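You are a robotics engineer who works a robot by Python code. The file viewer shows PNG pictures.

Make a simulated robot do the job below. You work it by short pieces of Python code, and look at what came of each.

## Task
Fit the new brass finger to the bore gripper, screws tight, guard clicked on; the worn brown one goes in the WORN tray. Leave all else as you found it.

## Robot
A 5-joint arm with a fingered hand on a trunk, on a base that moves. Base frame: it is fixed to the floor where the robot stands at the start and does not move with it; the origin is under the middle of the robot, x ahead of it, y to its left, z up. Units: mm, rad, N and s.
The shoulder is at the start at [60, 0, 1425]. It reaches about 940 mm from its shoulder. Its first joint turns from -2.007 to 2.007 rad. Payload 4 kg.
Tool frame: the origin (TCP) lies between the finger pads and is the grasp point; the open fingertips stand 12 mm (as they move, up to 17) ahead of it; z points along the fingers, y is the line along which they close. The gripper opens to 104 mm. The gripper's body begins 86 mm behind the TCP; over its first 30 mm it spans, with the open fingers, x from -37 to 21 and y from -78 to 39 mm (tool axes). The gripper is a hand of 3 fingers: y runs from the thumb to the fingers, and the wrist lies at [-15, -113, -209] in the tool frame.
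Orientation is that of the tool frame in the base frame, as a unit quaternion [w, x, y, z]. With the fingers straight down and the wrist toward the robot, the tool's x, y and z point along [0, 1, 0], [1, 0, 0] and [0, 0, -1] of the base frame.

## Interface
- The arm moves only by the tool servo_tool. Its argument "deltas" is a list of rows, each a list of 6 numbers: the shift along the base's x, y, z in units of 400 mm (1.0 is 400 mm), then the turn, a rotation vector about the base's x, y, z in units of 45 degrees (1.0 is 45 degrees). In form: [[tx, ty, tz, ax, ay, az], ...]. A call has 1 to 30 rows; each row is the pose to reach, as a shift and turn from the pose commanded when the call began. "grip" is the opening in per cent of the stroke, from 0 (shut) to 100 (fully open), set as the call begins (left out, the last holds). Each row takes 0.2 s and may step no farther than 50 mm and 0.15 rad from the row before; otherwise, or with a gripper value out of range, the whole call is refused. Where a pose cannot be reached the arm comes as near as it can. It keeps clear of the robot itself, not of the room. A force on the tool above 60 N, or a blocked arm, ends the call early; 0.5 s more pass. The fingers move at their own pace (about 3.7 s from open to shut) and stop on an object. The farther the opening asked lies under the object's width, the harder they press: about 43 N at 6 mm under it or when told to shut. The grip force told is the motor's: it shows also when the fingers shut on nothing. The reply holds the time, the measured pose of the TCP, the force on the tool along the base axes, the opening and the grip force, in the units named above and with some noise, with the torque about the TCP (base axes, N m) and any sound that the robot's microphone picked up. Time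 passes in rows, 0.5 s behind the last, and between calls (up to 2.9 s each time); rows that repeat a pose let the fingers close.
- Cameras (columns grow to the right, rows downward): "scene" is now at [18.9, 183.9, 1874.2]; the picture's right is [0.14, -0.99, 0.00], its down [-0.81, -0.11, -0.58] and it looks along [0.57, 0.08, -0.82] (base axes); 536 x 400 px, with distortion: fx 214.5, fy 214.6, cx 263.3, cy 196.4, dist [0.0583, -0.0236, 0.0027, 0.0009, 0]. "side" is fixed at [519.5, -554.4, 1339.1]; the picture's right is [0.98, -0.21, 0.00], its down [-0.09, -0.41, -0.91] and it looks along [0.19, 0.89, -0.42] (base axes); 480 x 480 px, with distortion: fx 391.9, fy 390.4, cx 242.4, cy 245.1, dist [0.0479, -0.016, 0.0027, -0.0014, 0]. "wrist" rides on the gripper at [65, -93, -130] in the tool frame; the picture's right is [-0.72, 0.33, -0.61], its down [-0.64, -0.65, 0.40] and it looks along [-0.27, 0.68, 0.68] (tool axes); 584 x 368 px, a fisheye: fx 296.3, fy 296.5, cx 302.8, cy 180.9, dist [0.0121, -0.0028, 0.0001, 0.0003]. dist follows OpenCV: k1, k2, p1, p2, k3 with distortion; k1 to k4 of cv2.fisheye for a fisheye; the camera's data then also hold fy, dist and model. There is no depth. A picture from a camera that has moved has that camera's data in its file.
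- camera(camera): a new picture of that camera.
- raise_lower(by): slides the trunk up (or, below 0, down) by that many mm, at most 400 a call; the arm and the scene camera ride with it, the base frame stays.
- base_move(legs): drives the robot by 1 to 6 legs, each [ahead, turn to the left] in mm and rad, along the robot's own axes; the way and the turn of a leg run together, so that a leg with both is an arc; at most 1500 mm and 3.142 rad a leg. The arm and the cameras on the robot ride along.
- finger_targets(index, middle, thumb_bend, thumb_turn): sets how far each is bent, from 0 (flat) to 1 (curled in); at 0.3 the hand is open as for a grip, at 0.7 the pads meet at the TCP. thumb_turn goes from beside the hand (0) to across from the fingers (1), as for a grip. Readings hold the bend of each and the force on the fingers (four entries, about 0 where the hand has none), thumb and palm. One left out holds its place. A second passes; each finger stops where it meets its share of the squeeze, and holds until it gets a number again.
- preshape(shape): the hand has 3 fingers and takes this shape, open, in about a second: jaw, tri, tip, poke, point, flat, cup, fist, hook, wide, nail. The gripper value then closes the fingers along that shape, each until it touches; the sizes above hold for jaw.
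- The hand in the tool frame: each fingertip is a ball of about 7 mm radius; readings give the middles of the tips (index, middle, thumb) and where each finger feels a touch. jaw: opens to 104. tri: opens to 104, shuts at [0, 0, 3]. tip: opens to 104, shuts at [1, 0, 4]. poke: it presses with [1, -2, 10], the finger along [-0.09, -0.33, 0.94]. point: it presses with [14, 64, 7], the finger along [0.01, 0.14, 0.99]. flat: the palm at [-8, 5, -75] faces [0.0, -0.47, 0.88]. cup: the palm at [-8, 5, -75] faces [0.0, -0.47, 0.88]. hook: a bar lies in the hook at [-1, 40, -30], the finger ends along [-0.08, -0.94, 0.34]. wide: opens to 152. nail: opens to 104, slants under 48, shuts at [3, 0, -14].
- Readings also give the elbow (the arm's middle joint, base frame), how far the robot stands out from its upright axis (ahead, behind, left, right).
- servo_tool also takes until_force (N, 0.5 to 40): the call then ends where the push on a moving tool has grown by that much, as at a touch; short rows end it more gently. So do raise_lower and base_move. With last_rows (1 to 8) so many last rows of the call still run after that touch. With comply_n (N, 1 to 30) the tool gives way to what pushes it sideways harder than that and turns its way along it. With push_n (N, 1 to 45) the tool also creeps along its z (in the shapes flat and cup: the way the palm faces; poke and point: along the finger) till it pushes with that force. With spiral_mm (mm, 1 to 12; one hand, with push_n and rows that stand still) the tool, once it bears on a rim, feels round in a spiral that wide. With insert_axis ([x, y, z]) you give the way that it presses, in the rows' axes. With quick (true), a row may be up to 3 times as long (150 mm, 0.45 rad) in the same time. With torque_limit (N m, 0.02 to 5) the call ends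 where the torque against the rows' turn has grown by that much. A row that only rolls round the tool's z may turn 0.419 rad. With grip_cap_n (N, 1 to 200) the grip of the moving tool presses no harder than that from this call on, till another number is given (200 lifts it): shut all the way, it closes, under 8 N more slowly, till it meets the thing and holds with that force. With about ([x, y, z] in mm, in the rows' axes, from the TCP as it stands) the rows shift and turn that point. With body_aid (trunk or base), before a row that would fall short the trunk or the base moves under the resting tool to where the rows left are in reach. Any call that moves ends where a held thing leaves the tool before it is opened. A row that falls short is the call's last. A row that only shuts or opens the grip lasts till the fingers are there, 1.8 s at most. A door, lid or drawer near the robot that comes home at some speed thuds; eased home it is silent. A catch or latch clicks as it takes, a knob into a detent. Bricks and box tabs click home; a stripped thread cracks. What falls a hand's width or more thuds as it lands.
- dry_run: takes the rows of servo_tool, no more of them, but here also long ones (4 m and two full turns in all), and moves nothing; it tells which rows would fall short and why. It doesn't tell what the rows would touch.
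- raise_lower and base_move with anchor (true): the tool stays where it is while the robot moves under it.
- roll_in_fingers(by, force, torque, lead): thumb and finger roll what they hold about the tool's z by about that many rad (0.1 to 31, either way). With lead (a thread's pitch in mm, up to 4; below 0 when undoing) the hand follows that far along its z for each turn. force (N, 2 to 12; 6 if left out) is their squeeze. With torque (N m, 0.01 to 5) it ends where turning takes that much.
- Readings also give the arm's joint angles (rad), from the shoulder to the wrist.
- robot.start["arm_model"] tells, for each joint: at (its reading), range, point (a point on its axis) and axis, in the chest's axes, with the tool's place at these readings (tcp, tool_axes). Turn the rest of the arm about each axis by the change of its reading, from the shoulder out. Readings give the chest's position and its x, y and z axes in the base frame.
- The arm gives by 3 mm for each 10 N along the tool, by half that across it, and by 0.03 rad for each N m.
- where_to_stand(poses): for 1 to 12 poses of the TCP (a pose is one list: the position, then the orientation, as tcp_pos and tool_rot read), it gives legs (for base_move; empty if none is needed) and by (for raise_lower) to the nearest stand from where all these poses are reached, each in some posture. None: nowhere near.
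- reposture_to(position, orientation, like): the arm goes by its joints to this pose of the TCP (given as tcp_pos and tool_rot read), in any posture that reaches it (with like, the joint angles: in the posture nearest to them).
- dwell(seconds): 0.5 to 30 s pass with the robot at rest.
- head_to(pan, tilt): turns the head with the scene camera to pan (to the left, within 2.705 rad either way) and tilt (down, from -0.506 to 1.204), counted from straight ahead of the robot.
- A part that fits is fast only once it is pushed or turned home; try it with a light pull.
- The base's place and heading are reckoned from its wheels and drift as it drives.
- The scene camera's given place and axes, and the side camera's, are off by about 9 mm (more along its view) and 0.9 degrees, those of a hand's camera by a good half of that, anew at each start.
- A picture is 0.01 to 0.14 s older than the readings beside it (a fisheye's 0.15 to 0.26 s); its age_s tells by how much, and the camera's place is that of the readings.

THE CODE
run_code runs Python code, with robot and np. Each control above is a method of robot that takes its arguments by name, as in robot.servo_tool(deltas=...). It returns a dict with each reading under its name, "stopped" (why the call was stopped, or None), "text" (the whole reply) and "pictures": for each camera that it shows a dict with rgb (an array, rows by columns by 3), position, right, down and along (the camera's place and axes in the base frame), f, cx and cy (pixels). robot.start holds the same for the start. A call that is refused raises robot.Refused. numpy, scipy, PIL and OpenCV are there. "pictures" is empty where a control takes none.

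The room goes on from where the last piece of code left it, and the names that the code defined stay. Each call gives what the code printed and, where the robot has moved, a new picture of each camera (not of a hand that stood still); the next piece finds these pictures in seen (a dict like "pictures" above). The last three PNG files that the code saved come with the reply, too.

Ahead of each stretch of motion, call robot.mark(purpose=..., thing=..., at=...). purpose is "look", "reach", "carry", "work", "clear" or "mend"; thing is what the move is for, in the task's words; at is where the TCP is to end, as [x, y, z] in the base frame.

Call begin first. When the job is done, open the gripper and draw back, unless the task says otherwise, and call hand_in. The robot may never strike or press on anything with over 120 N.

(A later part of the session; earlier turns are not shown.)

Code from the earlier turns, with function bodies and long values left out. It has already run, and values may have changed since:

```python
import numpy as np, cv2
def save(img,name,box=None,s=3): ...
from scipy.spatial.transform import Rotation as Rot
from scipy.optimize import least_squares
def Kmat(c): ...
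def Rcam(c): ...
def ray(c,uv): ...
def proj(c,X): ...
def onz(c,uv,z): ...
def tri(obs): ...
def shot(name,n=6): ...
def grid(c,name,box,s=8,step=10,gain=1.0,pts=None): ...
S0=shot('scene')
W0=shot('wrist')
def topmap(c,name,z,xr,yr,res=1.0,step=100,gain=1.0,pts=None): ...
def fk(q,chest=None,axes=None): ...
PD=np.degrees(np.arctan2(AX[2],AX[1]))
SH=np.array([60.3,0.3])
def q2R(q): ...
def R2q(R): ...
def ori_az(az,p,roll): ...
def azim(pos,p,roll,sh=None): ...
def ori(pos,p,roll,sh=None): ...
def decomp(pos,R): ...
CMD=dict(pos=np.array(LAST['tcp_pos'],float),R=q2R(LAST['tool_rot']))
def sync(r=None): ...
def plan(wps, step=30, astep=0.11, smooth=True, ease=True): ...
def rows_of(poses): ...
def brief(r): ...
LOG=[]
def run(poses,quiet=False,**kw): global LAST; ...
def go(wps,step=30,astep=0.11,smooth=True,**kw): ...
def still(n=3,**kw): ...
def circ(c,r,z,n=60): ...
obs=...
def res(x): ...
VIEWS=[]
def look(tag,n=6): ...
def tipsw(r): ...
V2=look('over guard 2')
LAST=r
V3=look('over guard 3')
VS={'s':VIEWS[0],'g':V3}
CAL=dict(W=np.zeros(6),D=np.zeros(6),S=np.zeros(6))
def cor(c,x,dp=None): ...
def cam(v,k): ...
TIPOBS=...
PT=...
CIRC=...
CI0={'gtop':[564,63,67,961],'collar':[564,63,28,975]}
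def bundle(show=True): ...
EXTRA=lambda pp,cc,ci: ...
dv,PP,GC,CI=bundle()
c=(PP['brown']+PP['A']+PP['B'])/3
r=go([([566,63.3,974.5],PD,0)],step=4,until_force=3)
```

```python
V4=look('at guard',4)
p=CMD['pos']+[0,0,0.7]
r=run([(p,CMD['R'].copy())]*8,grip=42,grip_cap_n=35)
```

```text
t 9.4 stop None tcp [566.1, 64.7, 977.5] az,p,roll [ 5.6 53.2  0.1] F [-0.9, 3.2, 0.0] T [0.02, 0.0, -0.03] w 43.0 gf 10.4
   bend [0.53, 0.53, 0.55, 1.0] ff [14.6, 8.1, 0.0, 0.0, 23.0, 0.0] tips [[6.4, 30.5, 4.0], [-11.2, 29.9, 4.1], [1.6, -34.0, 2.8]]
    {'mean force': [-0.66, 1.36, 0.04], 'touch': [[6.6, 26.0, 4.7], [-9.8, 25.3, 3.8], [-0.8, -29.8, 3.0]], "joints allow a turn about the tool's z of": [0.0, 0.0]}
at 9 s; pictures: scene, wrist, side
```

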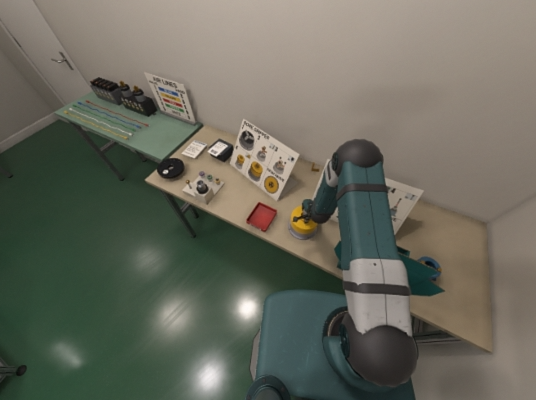

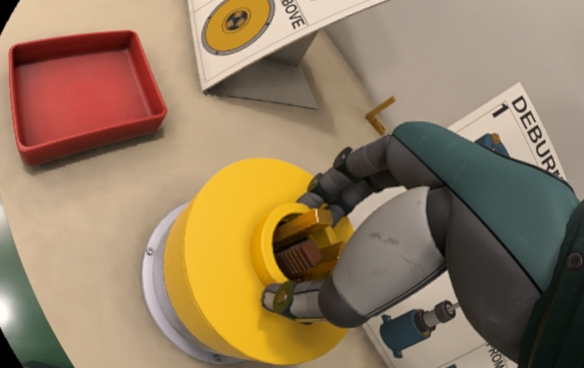

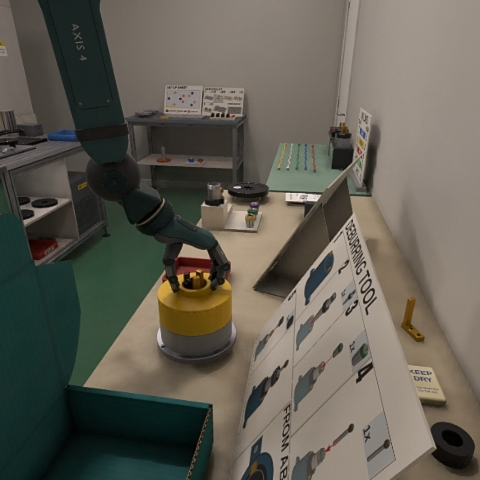

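```python
GUARD_GRASP=dict(r=r,cmd=(CMD['pos'].copy(),CMD['R'].copy()))
robot.mark(purpose='work',thing='guard',at=[566,64,1000])
p=CMD['pos'].copy()
r=run([(p+[0,0,z],CMD['R'].copy()) for z in (0,1,3,6,9,12,16,20)],grip=36,until_force=32)
print(r['text'])
```

```text
t 11.4 stop None tcp [564.6, 65.0, 998.8] az,p,roll [ 5.6 53.2  0.1] F [-0.8, -0.7, -0.9] T [0.02, -0.02, 0.0] w 41.6 gf 28.2
   bend [0.53, 0.53, 0.55, 1.0] ff [18.5, 11.1, 0.0, 0.0, 29.0, 0.0] tips [[5.4, 28.9, 4.3], [-11.2, 29.9, 4.1], [-1.2, -34.2, 3.2]]
    {'touch': [[4.8, 25.6, 4.2], [-10.3, 26.0, 4.0], [-0.4, -30.7, 3.2]], "joints allow a turn about the tool's z of": [0.0, 0.0], 'heard': 'pop'}
time_s: 11.4
tcp_pos: [564.6, 65.0, 998.8]
tool_rot: [-0.001, 0.672, 0.74, -0.001]
wrist_force: [-0.8, -0.7, -0.9]
torque: [0.02, -0.02, 0.0]
width: 41.6
grip_force: 28.2
shape: jaw
bend: [0.53, 0.53, 0.55, 1.0]
finger forces: [18.5, 11.1, 0.0, 0.0, 29.0, 0.0]
fingertips: [[5.4, 28.9, 4.3], [-11.2, 29.9, 4.1], [-1.2, -34.2, 3.2]]
touch: [[4.8, 25.6, 4.2], [-10.3, 26.0, 4.0], [-0.4, -30.7, 3.2]]
joint angles: [-0.096, 1.068, 0.0, 1.951, 0.0, -0.524, 0.002]
elbow: [373.9, 29.6, 1556.2]
joints allow a turn about the tool's z of: [0.0, 0.0]
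trunk travel left (down, up): [-938.0, 52.0]
robot x, y, heading: [-0.7, 1.9, -0.002]
stands out: [631.0, 286.0, 326.0, 326.0]
chest position: [1.0, -0.1, 1426.0]
chest axes: [[1.0, 0.0, -0.0001], [0.0, 1.0, -0.0001], [0.0001, 0.0001, 1.0]]
head pan, tilt: [0.138, 0.956]
heard: pop
at 11 s; pictures: scene, wrist, side
```

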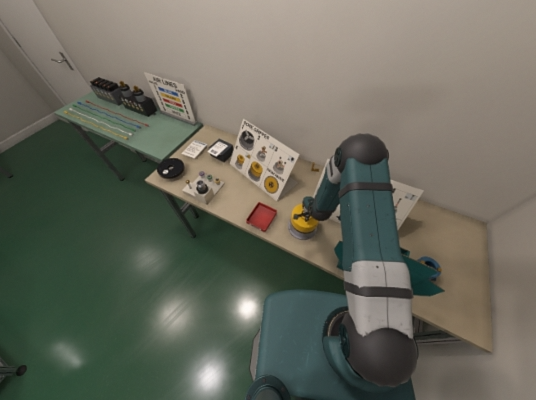

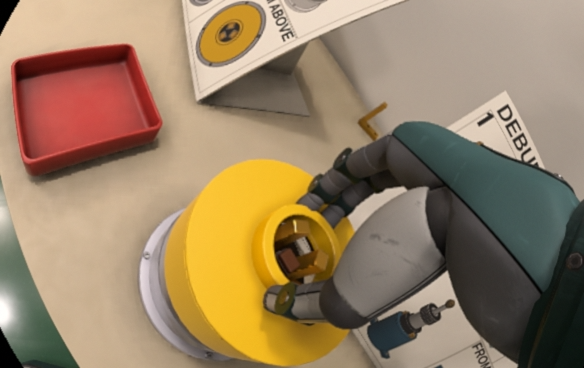

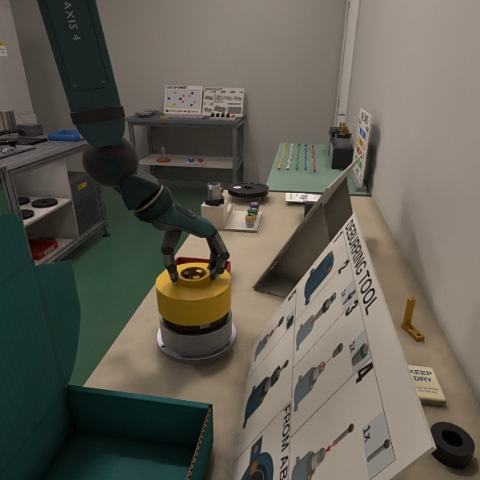

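```python
V5=look('guard lifted',4)
robot.mark(purpose='carry',thing='guard',at=[640,425,926])
p=CMD['pos'].copy()
pl=plan([([p[0],p[1],1100],PD,0),([640,425,1040],PD,0),([640,425,940],PD,0)],step=28)
print(robot.dry_run(deltas=rows_of(pl))['text'])
r=run(pl)
if not r['stopped']:
    r=go([([640,425,920],PD,0)],step=3,until_force=3)
```

```text
every row is in reach
fingertips at the last pose, as now bent (base frame): [[659.0, 446.0, 936.0], [670.0, 433.0, 936.0], [612.0, 404.0, 937.0]]
t 16.1 stop None tcp [639.7, 425.4, 940.7] az,p,roll [35.1 53.2  0.3] F [-0.8, 0.2, -1.6] T [-0.01, -0.01, 0.03] w 41.6 gf 27.5
   bend [0.53, 0.53, 0.55, 1.0] ff [18.4, 10.7, 0.1, 0.0, 28.3, 0.0] tips [[5.4, 28.9, 4.3], [-11.2, 29.9, 4.1], [-0.3, -33.6, 3.3]]
    {'touch': [[5.4, 25.6, 4.4], [-10.2, 25.2, 4.5], [-1.3, -29.9, 3.1]], "joints allow a turn about the tool's z of": [0.0, 0.0]}
t 18.1 stop stopped in row 8: the force on the tool changed by as much as was asked; the commanded pose now lies on the row's line, as far along as the tool got tcp [639.0, 425.9, 924.2] az,p,roll [35.1 53.2  0.3] F [0.3, 0.4, -1.3] T [0.01, -0.05, 0.01] w 41.6 gf 28.1
   bend [0.53, 0.53, 0.55, 0.99] ff [18.4, 10.3, 0.0, 0.0, 28.0, 0.0] tips [[5.4, 28.9, 4.3], [-10.7, 29.6, 3.9], [1.8, -33.3, 3.1]]
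    {'touch': [[5.1, 26.3, 4.0], [-10.5, 24.8, 3.5], [0.4, -29.8, 2.9]], "joints allow a turn about the tool's z of": [0.0, 0.0], 'stopped in row 8': "the force on the tool changed by as much as was asked; the commanded pose now lies on the row's line, as far along as the tool got"}
at 18 s; pictures: scene, wrist, side
```

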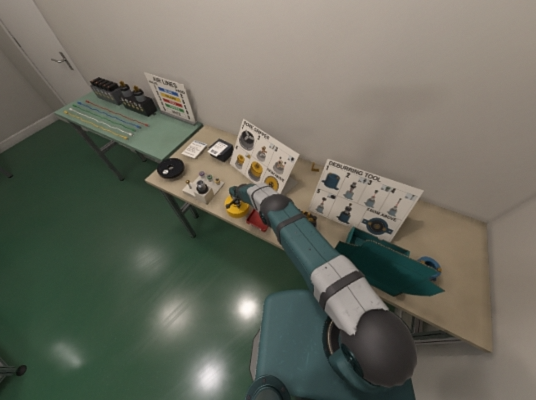

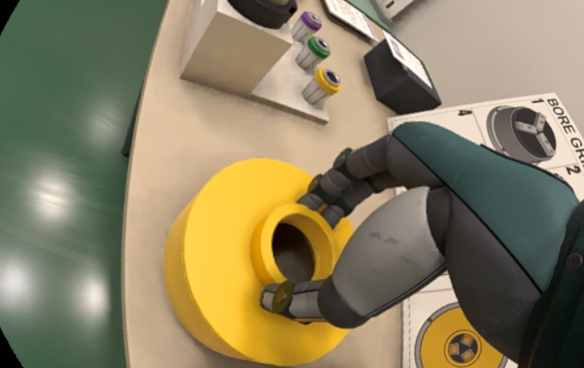

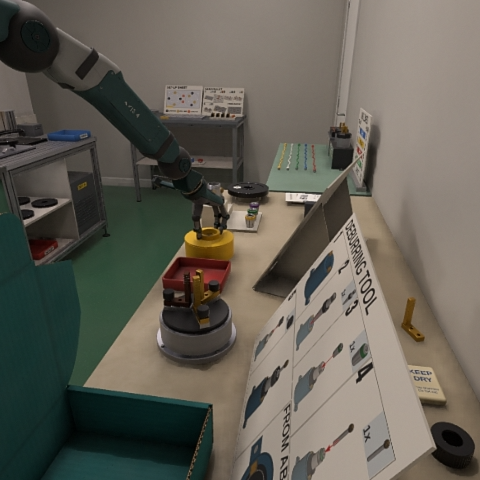

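```python
GUARD_DOWN=dict(r=r,cmd=(CMD['pos'].copy(),CMD['R'].copy()))
robot.mark(purpose='clear',thing='guard',at=[639,426,924])
p=CMD['pos'].copy()
r=run([(p+[0,0,-0.5],CMD['R'].copy())]*5,grip=80)
V6=look('guard down',10)
grid(V6['D'],'a.png',(150,260,245,370),10,gain=1.6)
grid(V6['W'],'b.png',(470,90,584,190),9,gain=1.2)
grid(V6['S'],'c.png',(290,150,450,310),6,gain=1.5)
```

```text
t 20.1 stop None tcp [639.5, 424.4, 923.8] az,p,roll [35.  53.2  0.2] F [0.6, -0.2, -0.5] T [0.01, -0.05, 0.0] w 82.8 gf 0.0
   bend [0.38, 0.38, 0.38, 0.98] ff [0.0, 0.0, 0.0, 0.0, 0.0, 0.0] tips [[5.9, 49.4, 4.2], [-10.3, 48.7, 4.0], [0.3, -50.0, 3.4]]
    {'mean force': [0.25, 0.06, -0.05], "joints allow a turn about the tool's z of": [0.0, 0.0]}
at 20 s; pictures: scene, wrist, side, a.png, b.png, c.png
```

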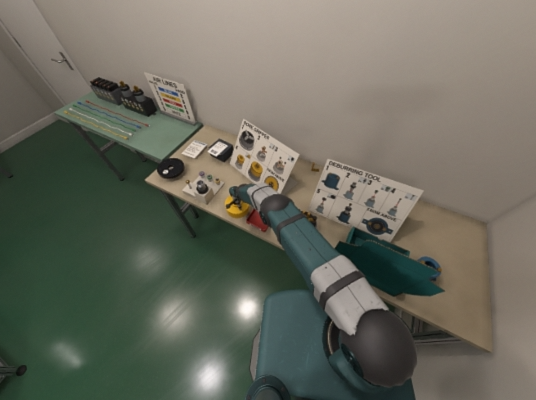

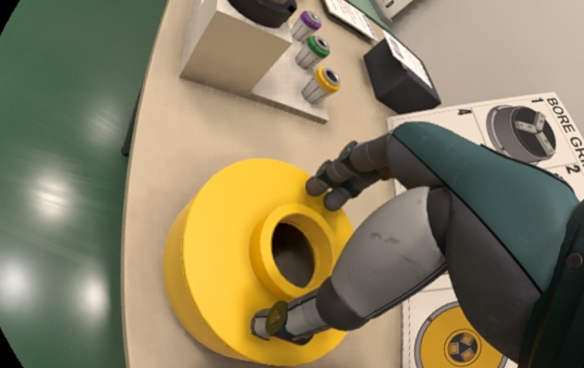

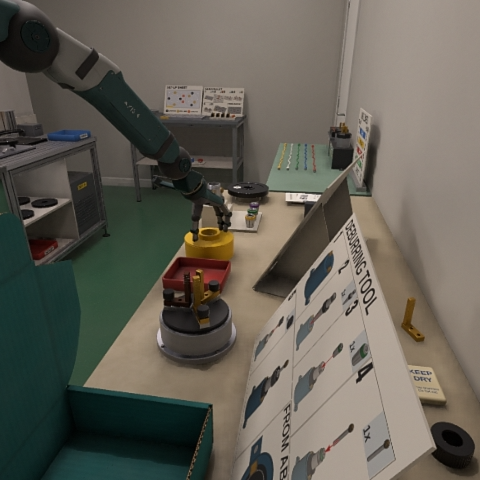

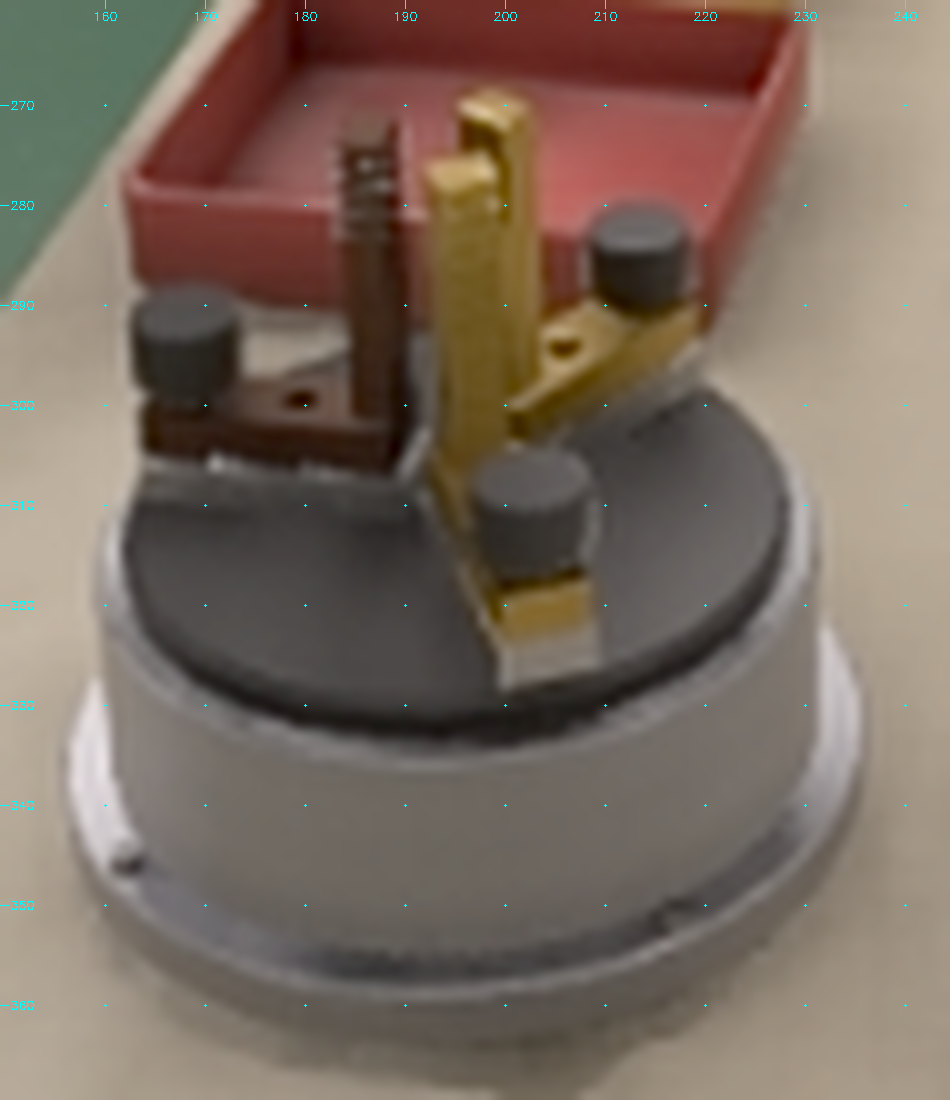

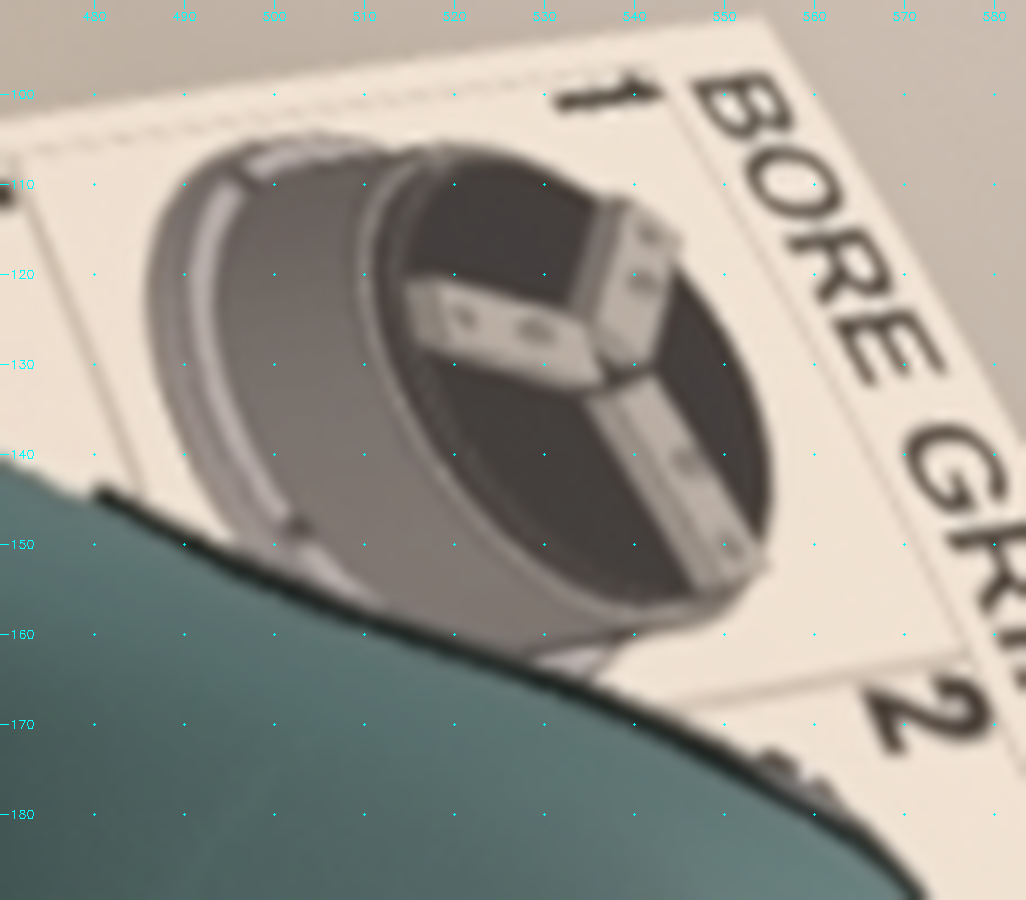

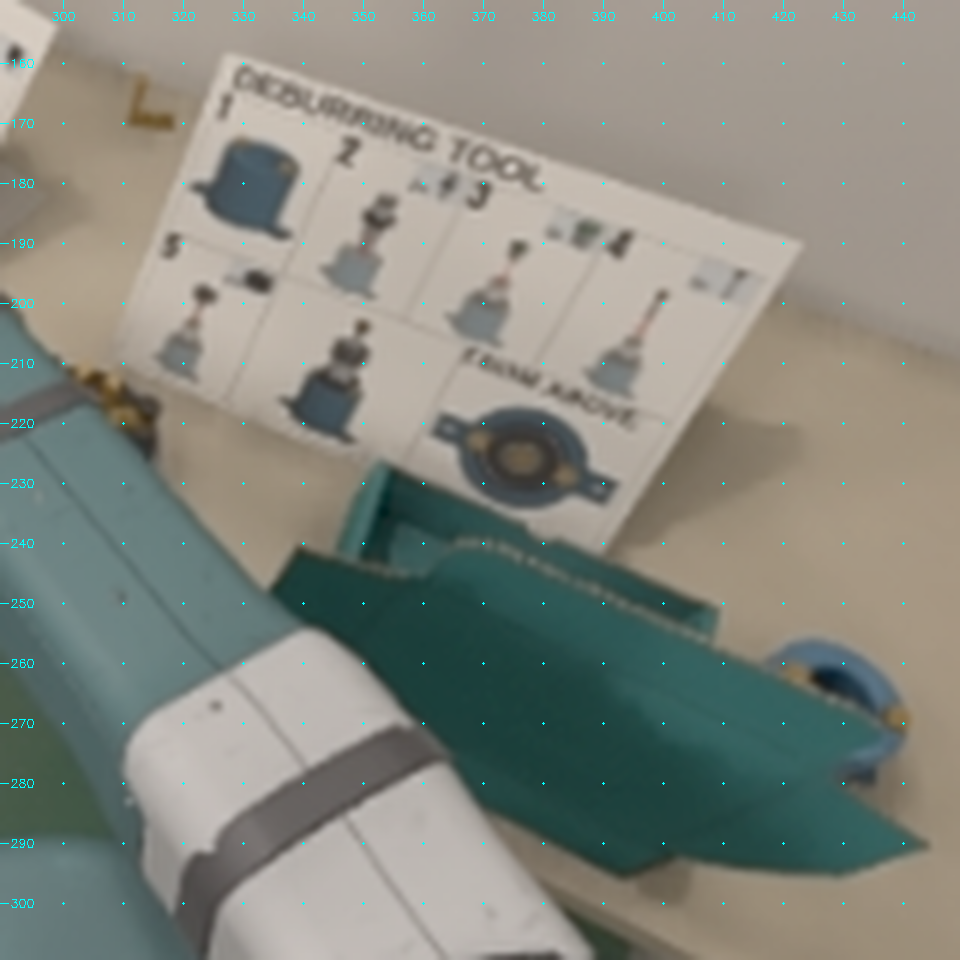

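```python
Sx=cam(V6,'S');Dx=cam(V6,'D');Wx=cam(VS['s'],'W')
NV=np.array([np.cos(np.radians(-20)),np.sin(np.radians(-20)),0]);TV=np.array([-NV[1],NV[0],0])
def nt(p): return np.array([np.dot(p,NV),np.dot(p,TV),p[2]])
print('left leg foot',nt(onz(Sx,(194,237),0)))
for uv in [(144,179.5),(220,216.5),(287,249),(420,316),(492,350),(204,125),(300,158.5),(470,217)]: print('edge',nt(onz(Sx,uv,862)))
for uv in [(420,285),(443,330),(478,398),(372,197)]: print('back edge side',nt(onz(Dx,uv,862)))
X,e=tri([(Sx,(339,241)),(Dx,(71,260))]);print('flap',nt(X),e)
X,e=tri([(Sx,(360,245.5)),(Dx,(32,261))]);print('lid fold',nt(X),e)
X,e=tri([(Sx,(367,240)),(Dx,(8,212))]);print('lid top',nt(X),e)
X,e=tri([(Sx,(352,226.5)),(Dx,(211,404))]);print('box corner',nt(X),e)
print('gripper',nt([565,64,0]),'new',nt(PP['new']))
for z in (948,952,956): print(z,[onz(Dx,u,z)[:2] for u in [(168,290.7),(213.3,282.3),(202.7,307.3)]])
grid(W0,'a.png',(0,0,260,368),3,step=20,gain=1.8)
grid(S0,'b.png',(130,160,330,400),4,step=20,gain=1.8)
```

```text
left leg foot [ 408.33 1170.38    0.  ]
edge [ 361.98 1224.43  862.  ]
edge [359.02 666.94 862.  ]
edge [360.47 268.98 862.  ]
edge [ 358.14 -318.31  862.  ]
edge [ 364.15 -565.46  862.  ]
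edge [ 963.94 1227.19  862.  ]
edge [971.49 449.44 862.  ]
edge [ 975.78 -499.93  862.  ]
back edge side [981.34 514.27 862.  ]
back edge side [979.69 341.12 862.  ]
back edge side [978.19 169.29 862.  ]
back edge side [ 974.52 1195.68  862.  ]
flap [ 391.86   86.35 1096.36] [2.1, 2.1]
lid fold [ 391.27   18.9  1129.57] [1.5, 1.5]
lid top [ 384.51   14.52 1190.4 ] [0.9, 0.9]
box corner [588.11  31.52 928.64] [0.6, 0.6]
gripper [509.04 253.38   0.  ] new [912.57 348.02 922.41]
948 [array([518.79,  92.8 ]), array([605.72, 106.63]), array([575.84,  24.77])]
952 [array([518.85,  86.11]), array([604.88,  99.79]), array([575.31,  18.79])]
956 [array([518.91,  79.42]), array([604.04,  92.96]), array([574.78,  12.8 ])]
at 20 s; pictures: a.png, b.png
```

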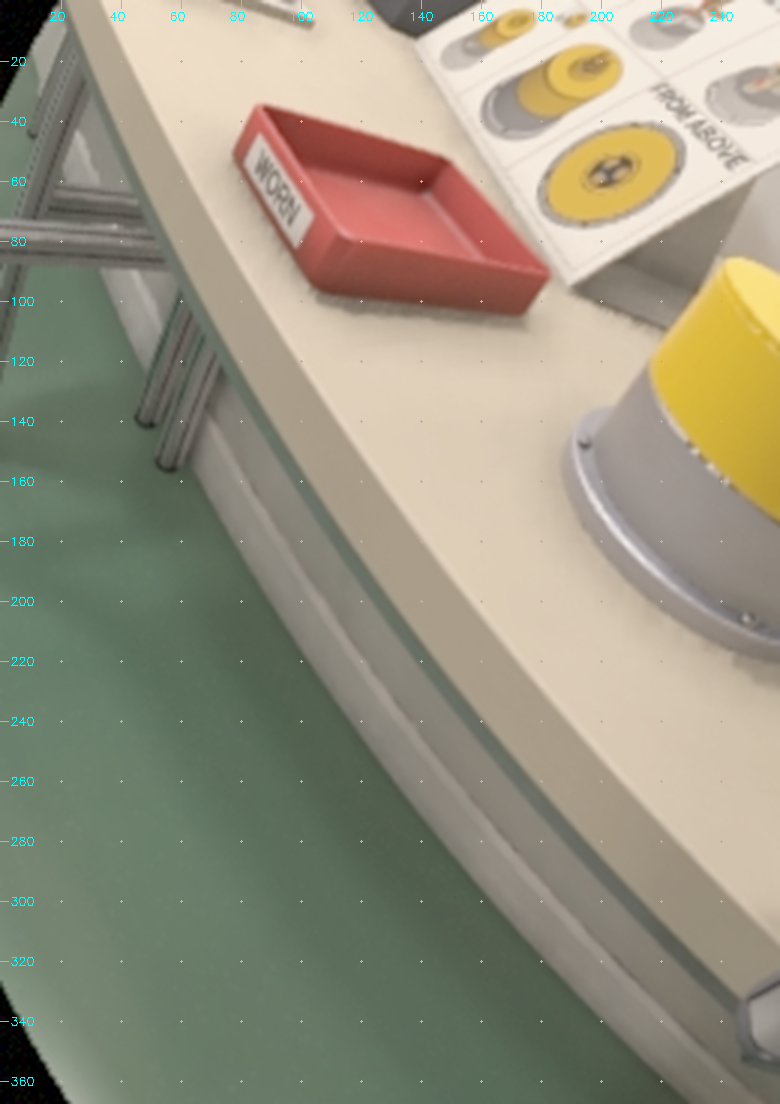

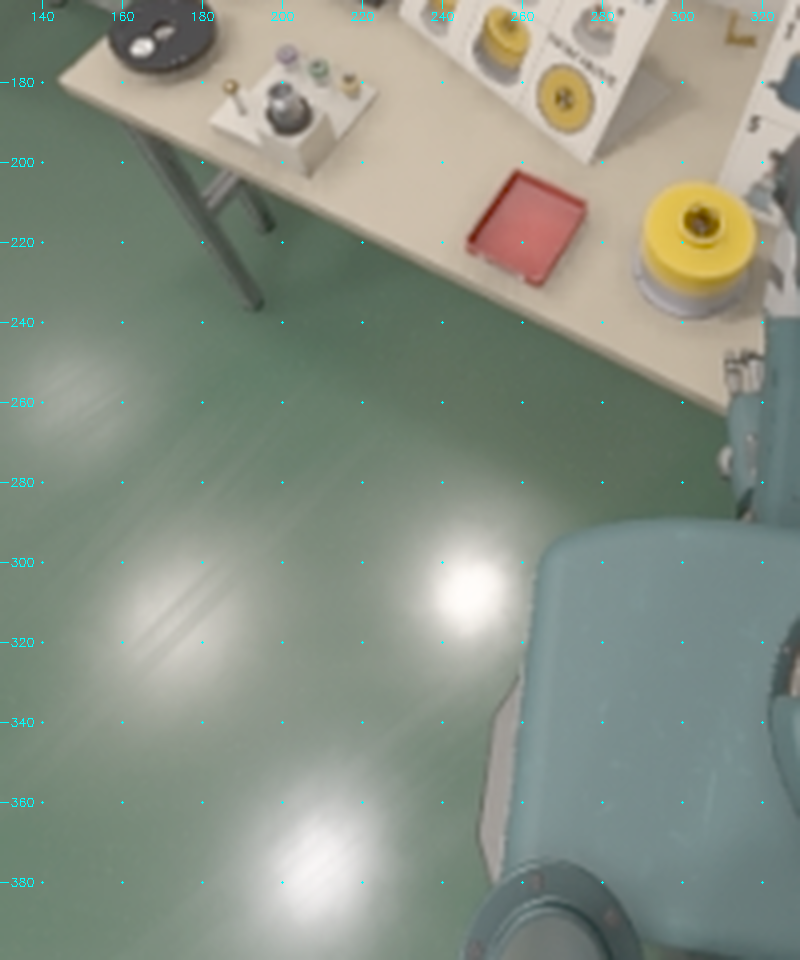

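```python
def fromnt(n,t): return (n*NV+t*TV)[:2]
def simlegs(legs,s):
    x,y,h=s
    for d,a in legs:
        if abs(a)<1e-6: x+=d*np.cos(h);y+=d*np.sin(h)
        else: R=d/a; x+=R*(np.sin(h+a)-np.sin(h)); y+=-R*(np.cos(h+a)-np.cos(h)); h+=a
    return np.array([x,y,h])
def upd(r):
    global LAST,SH
    LAST=r; LOG.append(r); A=np.array(r['chest axes']); SH=(np.array(r['chest position'])+60*A[0])[:2]; sync(r)
goal=np.r_[fromnt(110,810),np.radians(5)]
def mk(x): return [[70,x[0]],[x[1],0],[65,x[2]]]
s=least_squares(lambda x:(simlegs(mk(x),[0,0,0])-goal)*[1,1,300],[1.1,700,-1]); legs=[[float(a),float(b)] for a,b in mk(s.x)]; print(legs,goal)
robot.mark(purpose='clear',thing='guard',at=[425,110,1080])
r=go([([639,425,1000],PD,0),([425,110,1080],PD,0)],step=36)
if not r['stopped']:
    robot.mark(purpose='reach',thing='screw of the worn finger',at=[519,84,950])
    r=robot.base_move(legs=legs); upd(r); print(r['text']); print(SH)
```

```text
[[70.0, 1.1705207932542936], [706.4803886797289, 0.0], [65.0, -1.083254330654577]] [380.4  723.53   0.09]
t 23.5 stop None tcp [423.2, 110.5, 1081.4] az,p,roll [14.7 52.8  0.1] F [-0.8, 0.4, 0.8] T [0.01, -0.02, -0.02] w 82.8 gf 0.1
   bend [0.38, 0.38, 0.38, 0.98] ff [0.1, 0.1, 0.0, 0.0, 0.0, 0.0] tips [[5.9, 49.4, 4.2], [-10.3, 48.7, 4.0], [0.3, -50.0, 3.4]]
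    {"joints allow a turn about the tool's z of": [0.0, 0.0]}
time_s: 32.8
tcp_pos: [834.9, 849.7, 1079.6]
tool_rot: [0.001, 0.578, 0.816, 0.001]
wrist_force: [-0.7, 0.0, -1.0]
torque: [0.0, -0.04, -0.01]
width: 82.8
grip_force: 0.1
shape: jaw
bend: [0.38, 0.38, 0.38, 0.98]
finger forces: [0.1, 0.0, 0.0, 0.0, 0.1, 0.1]
fingertips: [[5.9, 49.4, 4.2], [-10.3, 48.7, 4.0], [0.3, -50.0, 3.4]]
joint angles: [-0.253, 0.757, 0.0, 2.473, 0.0, -0.737, 0.0]
elbow: [731.5, 796.4, 1644.4]
trunk travel left (down, up): [-938.0, 52.0]
robot x, y, heading: [420.1, 702.0, 0.084]
stands out: [500.0, 286.0, 326.0, 326.0]
chest position: [421.7, 703.4, 1425.2]
chest axes: [[0.9964, 0.0851, 0.0004], [-0.0851, 0.9964, -0.0002], [-0.0004, 0.0001, 1.0]]
head pan, tilt: [0.138, 0.956]
[481.48 708.51]
at 33 s; pictures: scene, wrist, side
```

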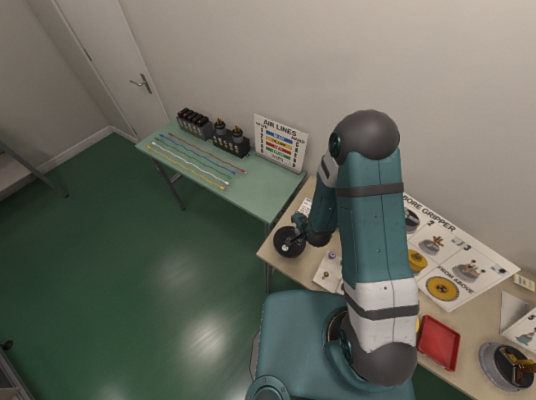

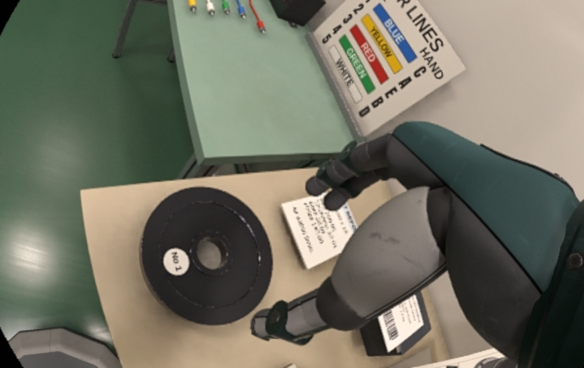

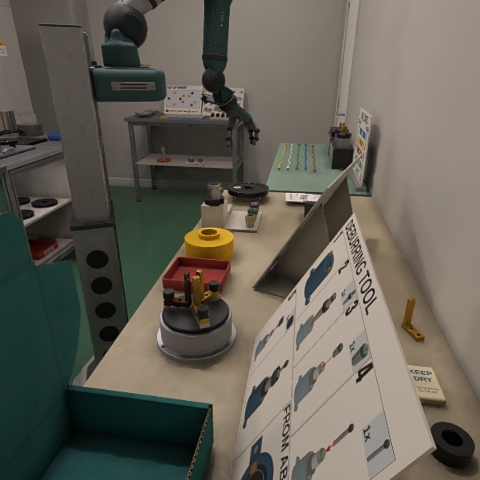

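```python
V7=look('at L',4)
robot.mark(purpose='reach',thing='screw of the worn finger',at=[519,84,950])
pl=plan([([820,560,1080],PD,0),([670,320,1070],PD,0),([519,90,1025],PD,0)],step=42,astep=0.11)
print(len(pl),robot.dry_run(deltas=rows_of(pl))['text'], max(Rot.from_matrix(b[1]@a[1].T).magnitude() for a,b in zip(pl,pl[1:])))
r=robot.preshape(shape='tip'); brief(r)
r=run(pl,grip=34)
V8=look('hover screw',10)
W=cam(V8,'W')
grid(W,'a.png',(120,130,400,368),4,step=20,gain=1.5,pts=proj(W,np.r_[tipsw(r),circ([519,83.5],9.5,953.5,20),[PP['brown'],PP['A'],PP['B']]]))
D=cam(V8,'D')
grid(D,'b.png',(120,170,250,340),7,gain=1.6,pts=proj(D,tipsw(r)))
```

```text
22 every row is in reach
fingertips at the last pose, as now bent (base frame): [[528.0, 40.0, 1022.0], [511.0, 40.0, 1022.0], [518.0, 139.0, 1023.0]] 0.11651563752587613
t 33.7 stop None tcp [835.1, 849.8, 1079.3] az,p,roll [19.5 52.9  0.1] F [1.0, -1.1, 0.5] T [0.0, 0.01, 0.02] w 96.2 gf 0.1
   bend [0.31, 0.91, 0.33, 0.97] ff [0.1, 0.1, 0.0, 0.1, 0.0, 0.1] tips [[-0.5, 56.4, 3.5], [-9.1, -2.5, -43.7], [-0.1, -60.0, 0.6]]
t 38.7 stop None tcp [520.5, 88.7, 1027.8] az,p,roll [-87.8  53.1   0. ] F [1.4, -0.6, 0.7] T [-0.05, 0.03, -0.02] w 34.2 gf 0.1
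   bend [0.56, 0.93, 0.56, 1.0] ff [0.1, 0.0, 0.0, 0.0, 0.0, 0.0] tips [[1.0, 24.8, 4.0], [-9.3, -2.5, -47.2], [-0.9, -26.7, 3.3]]
    {"joints allow a turn about the tool's z of": [0.0, 0.0]}
at 39 s; pictures: scene, wrist, side, a.png, b.png
```

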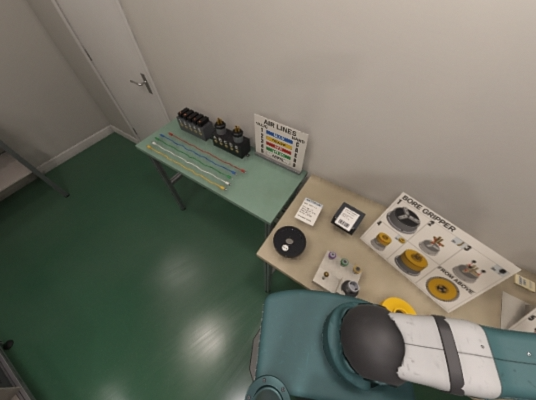

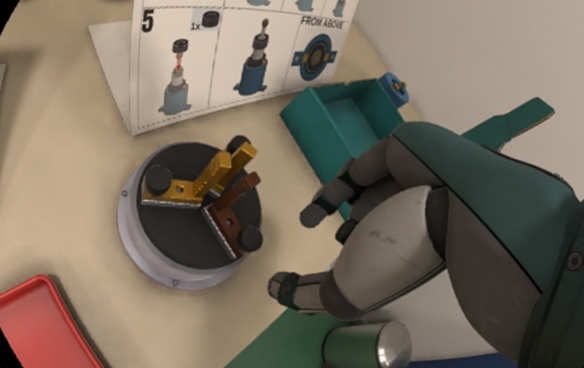

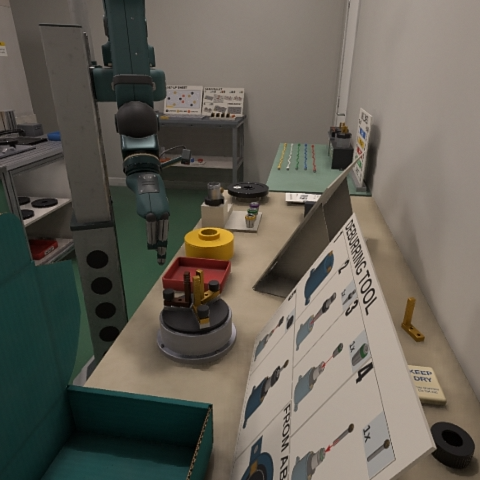

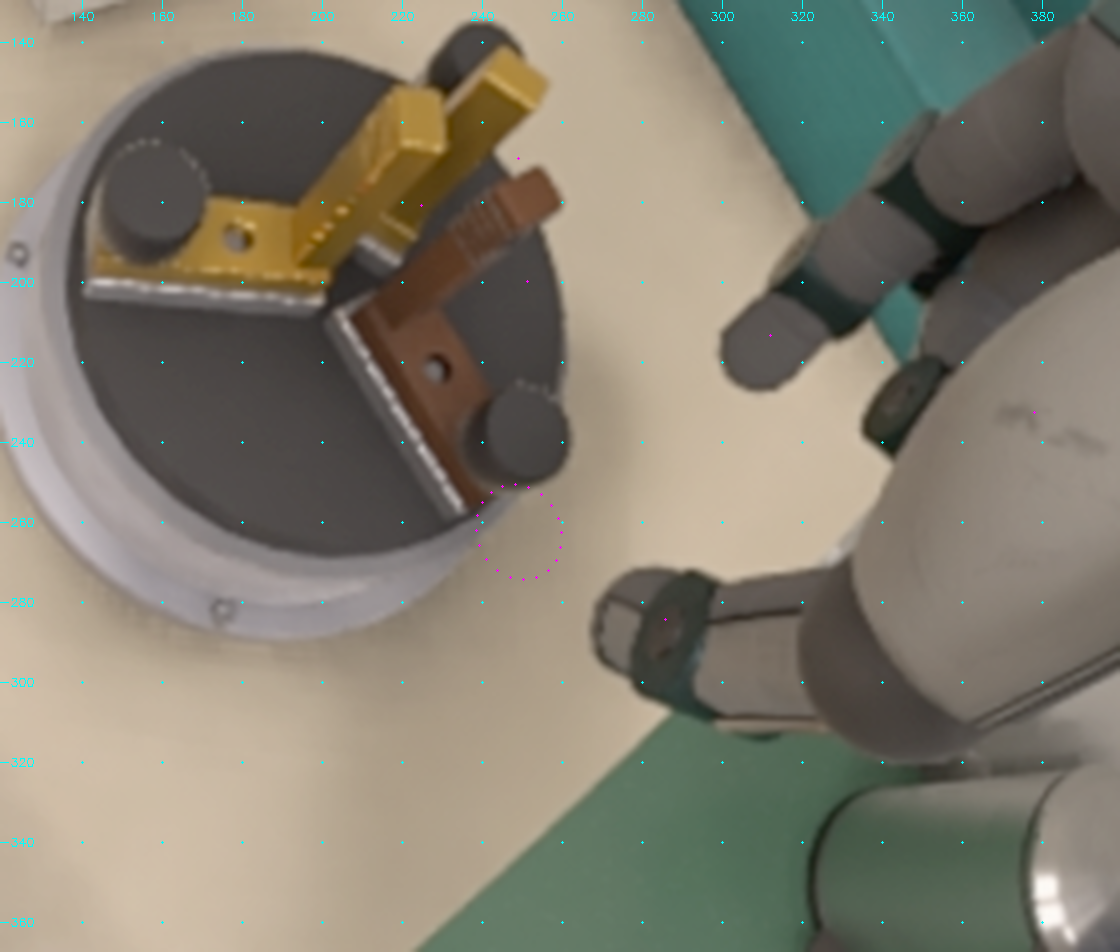

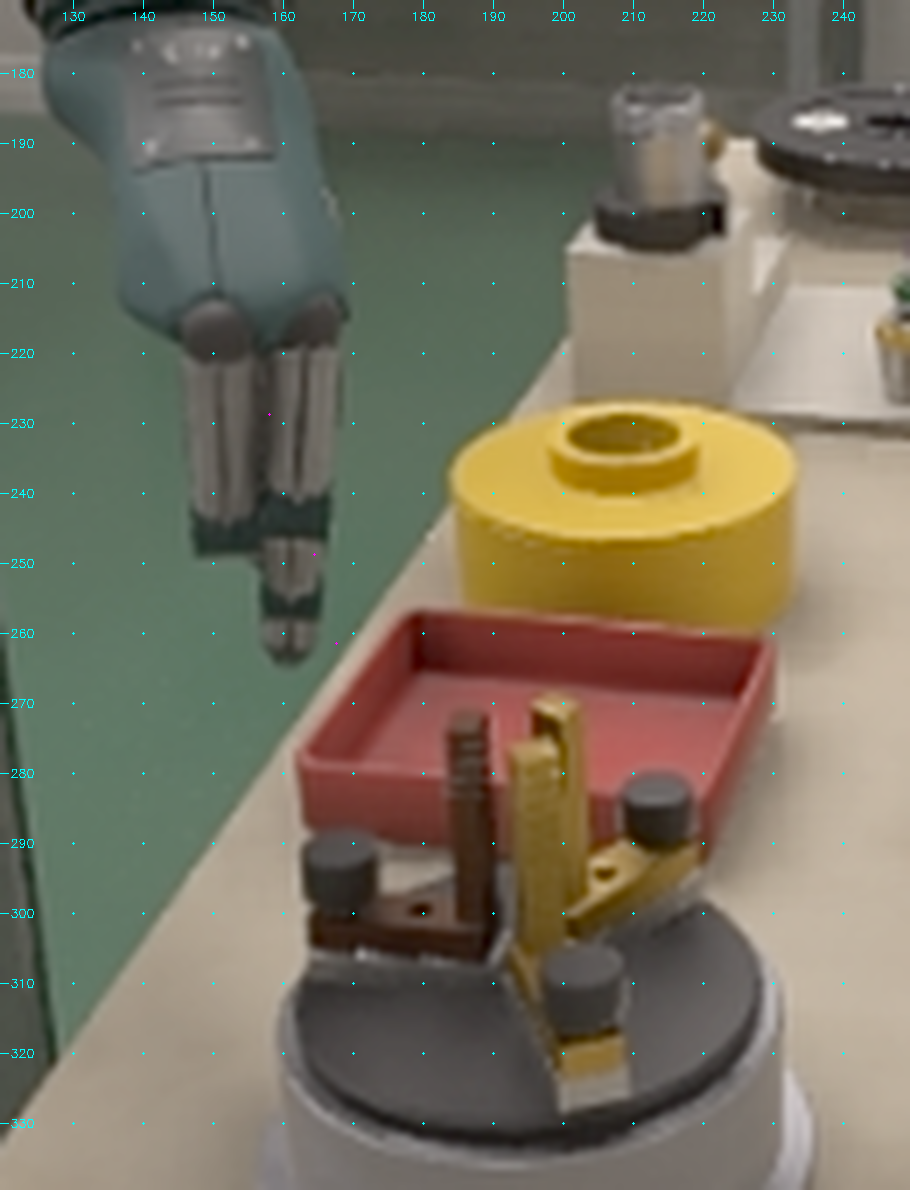

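```python
grid(V8['W'],'a.png',(185,125,275,265),9,gain=1.7)
grid(V8['W'],'b.png',(115,140,215,295),8,gain=1.7)
grid(V8['W'],'c.png',(255,185,345,320),8,gain=1.7)
```

```text
at 39 s; pictures: a.png, b.png, c.png
```

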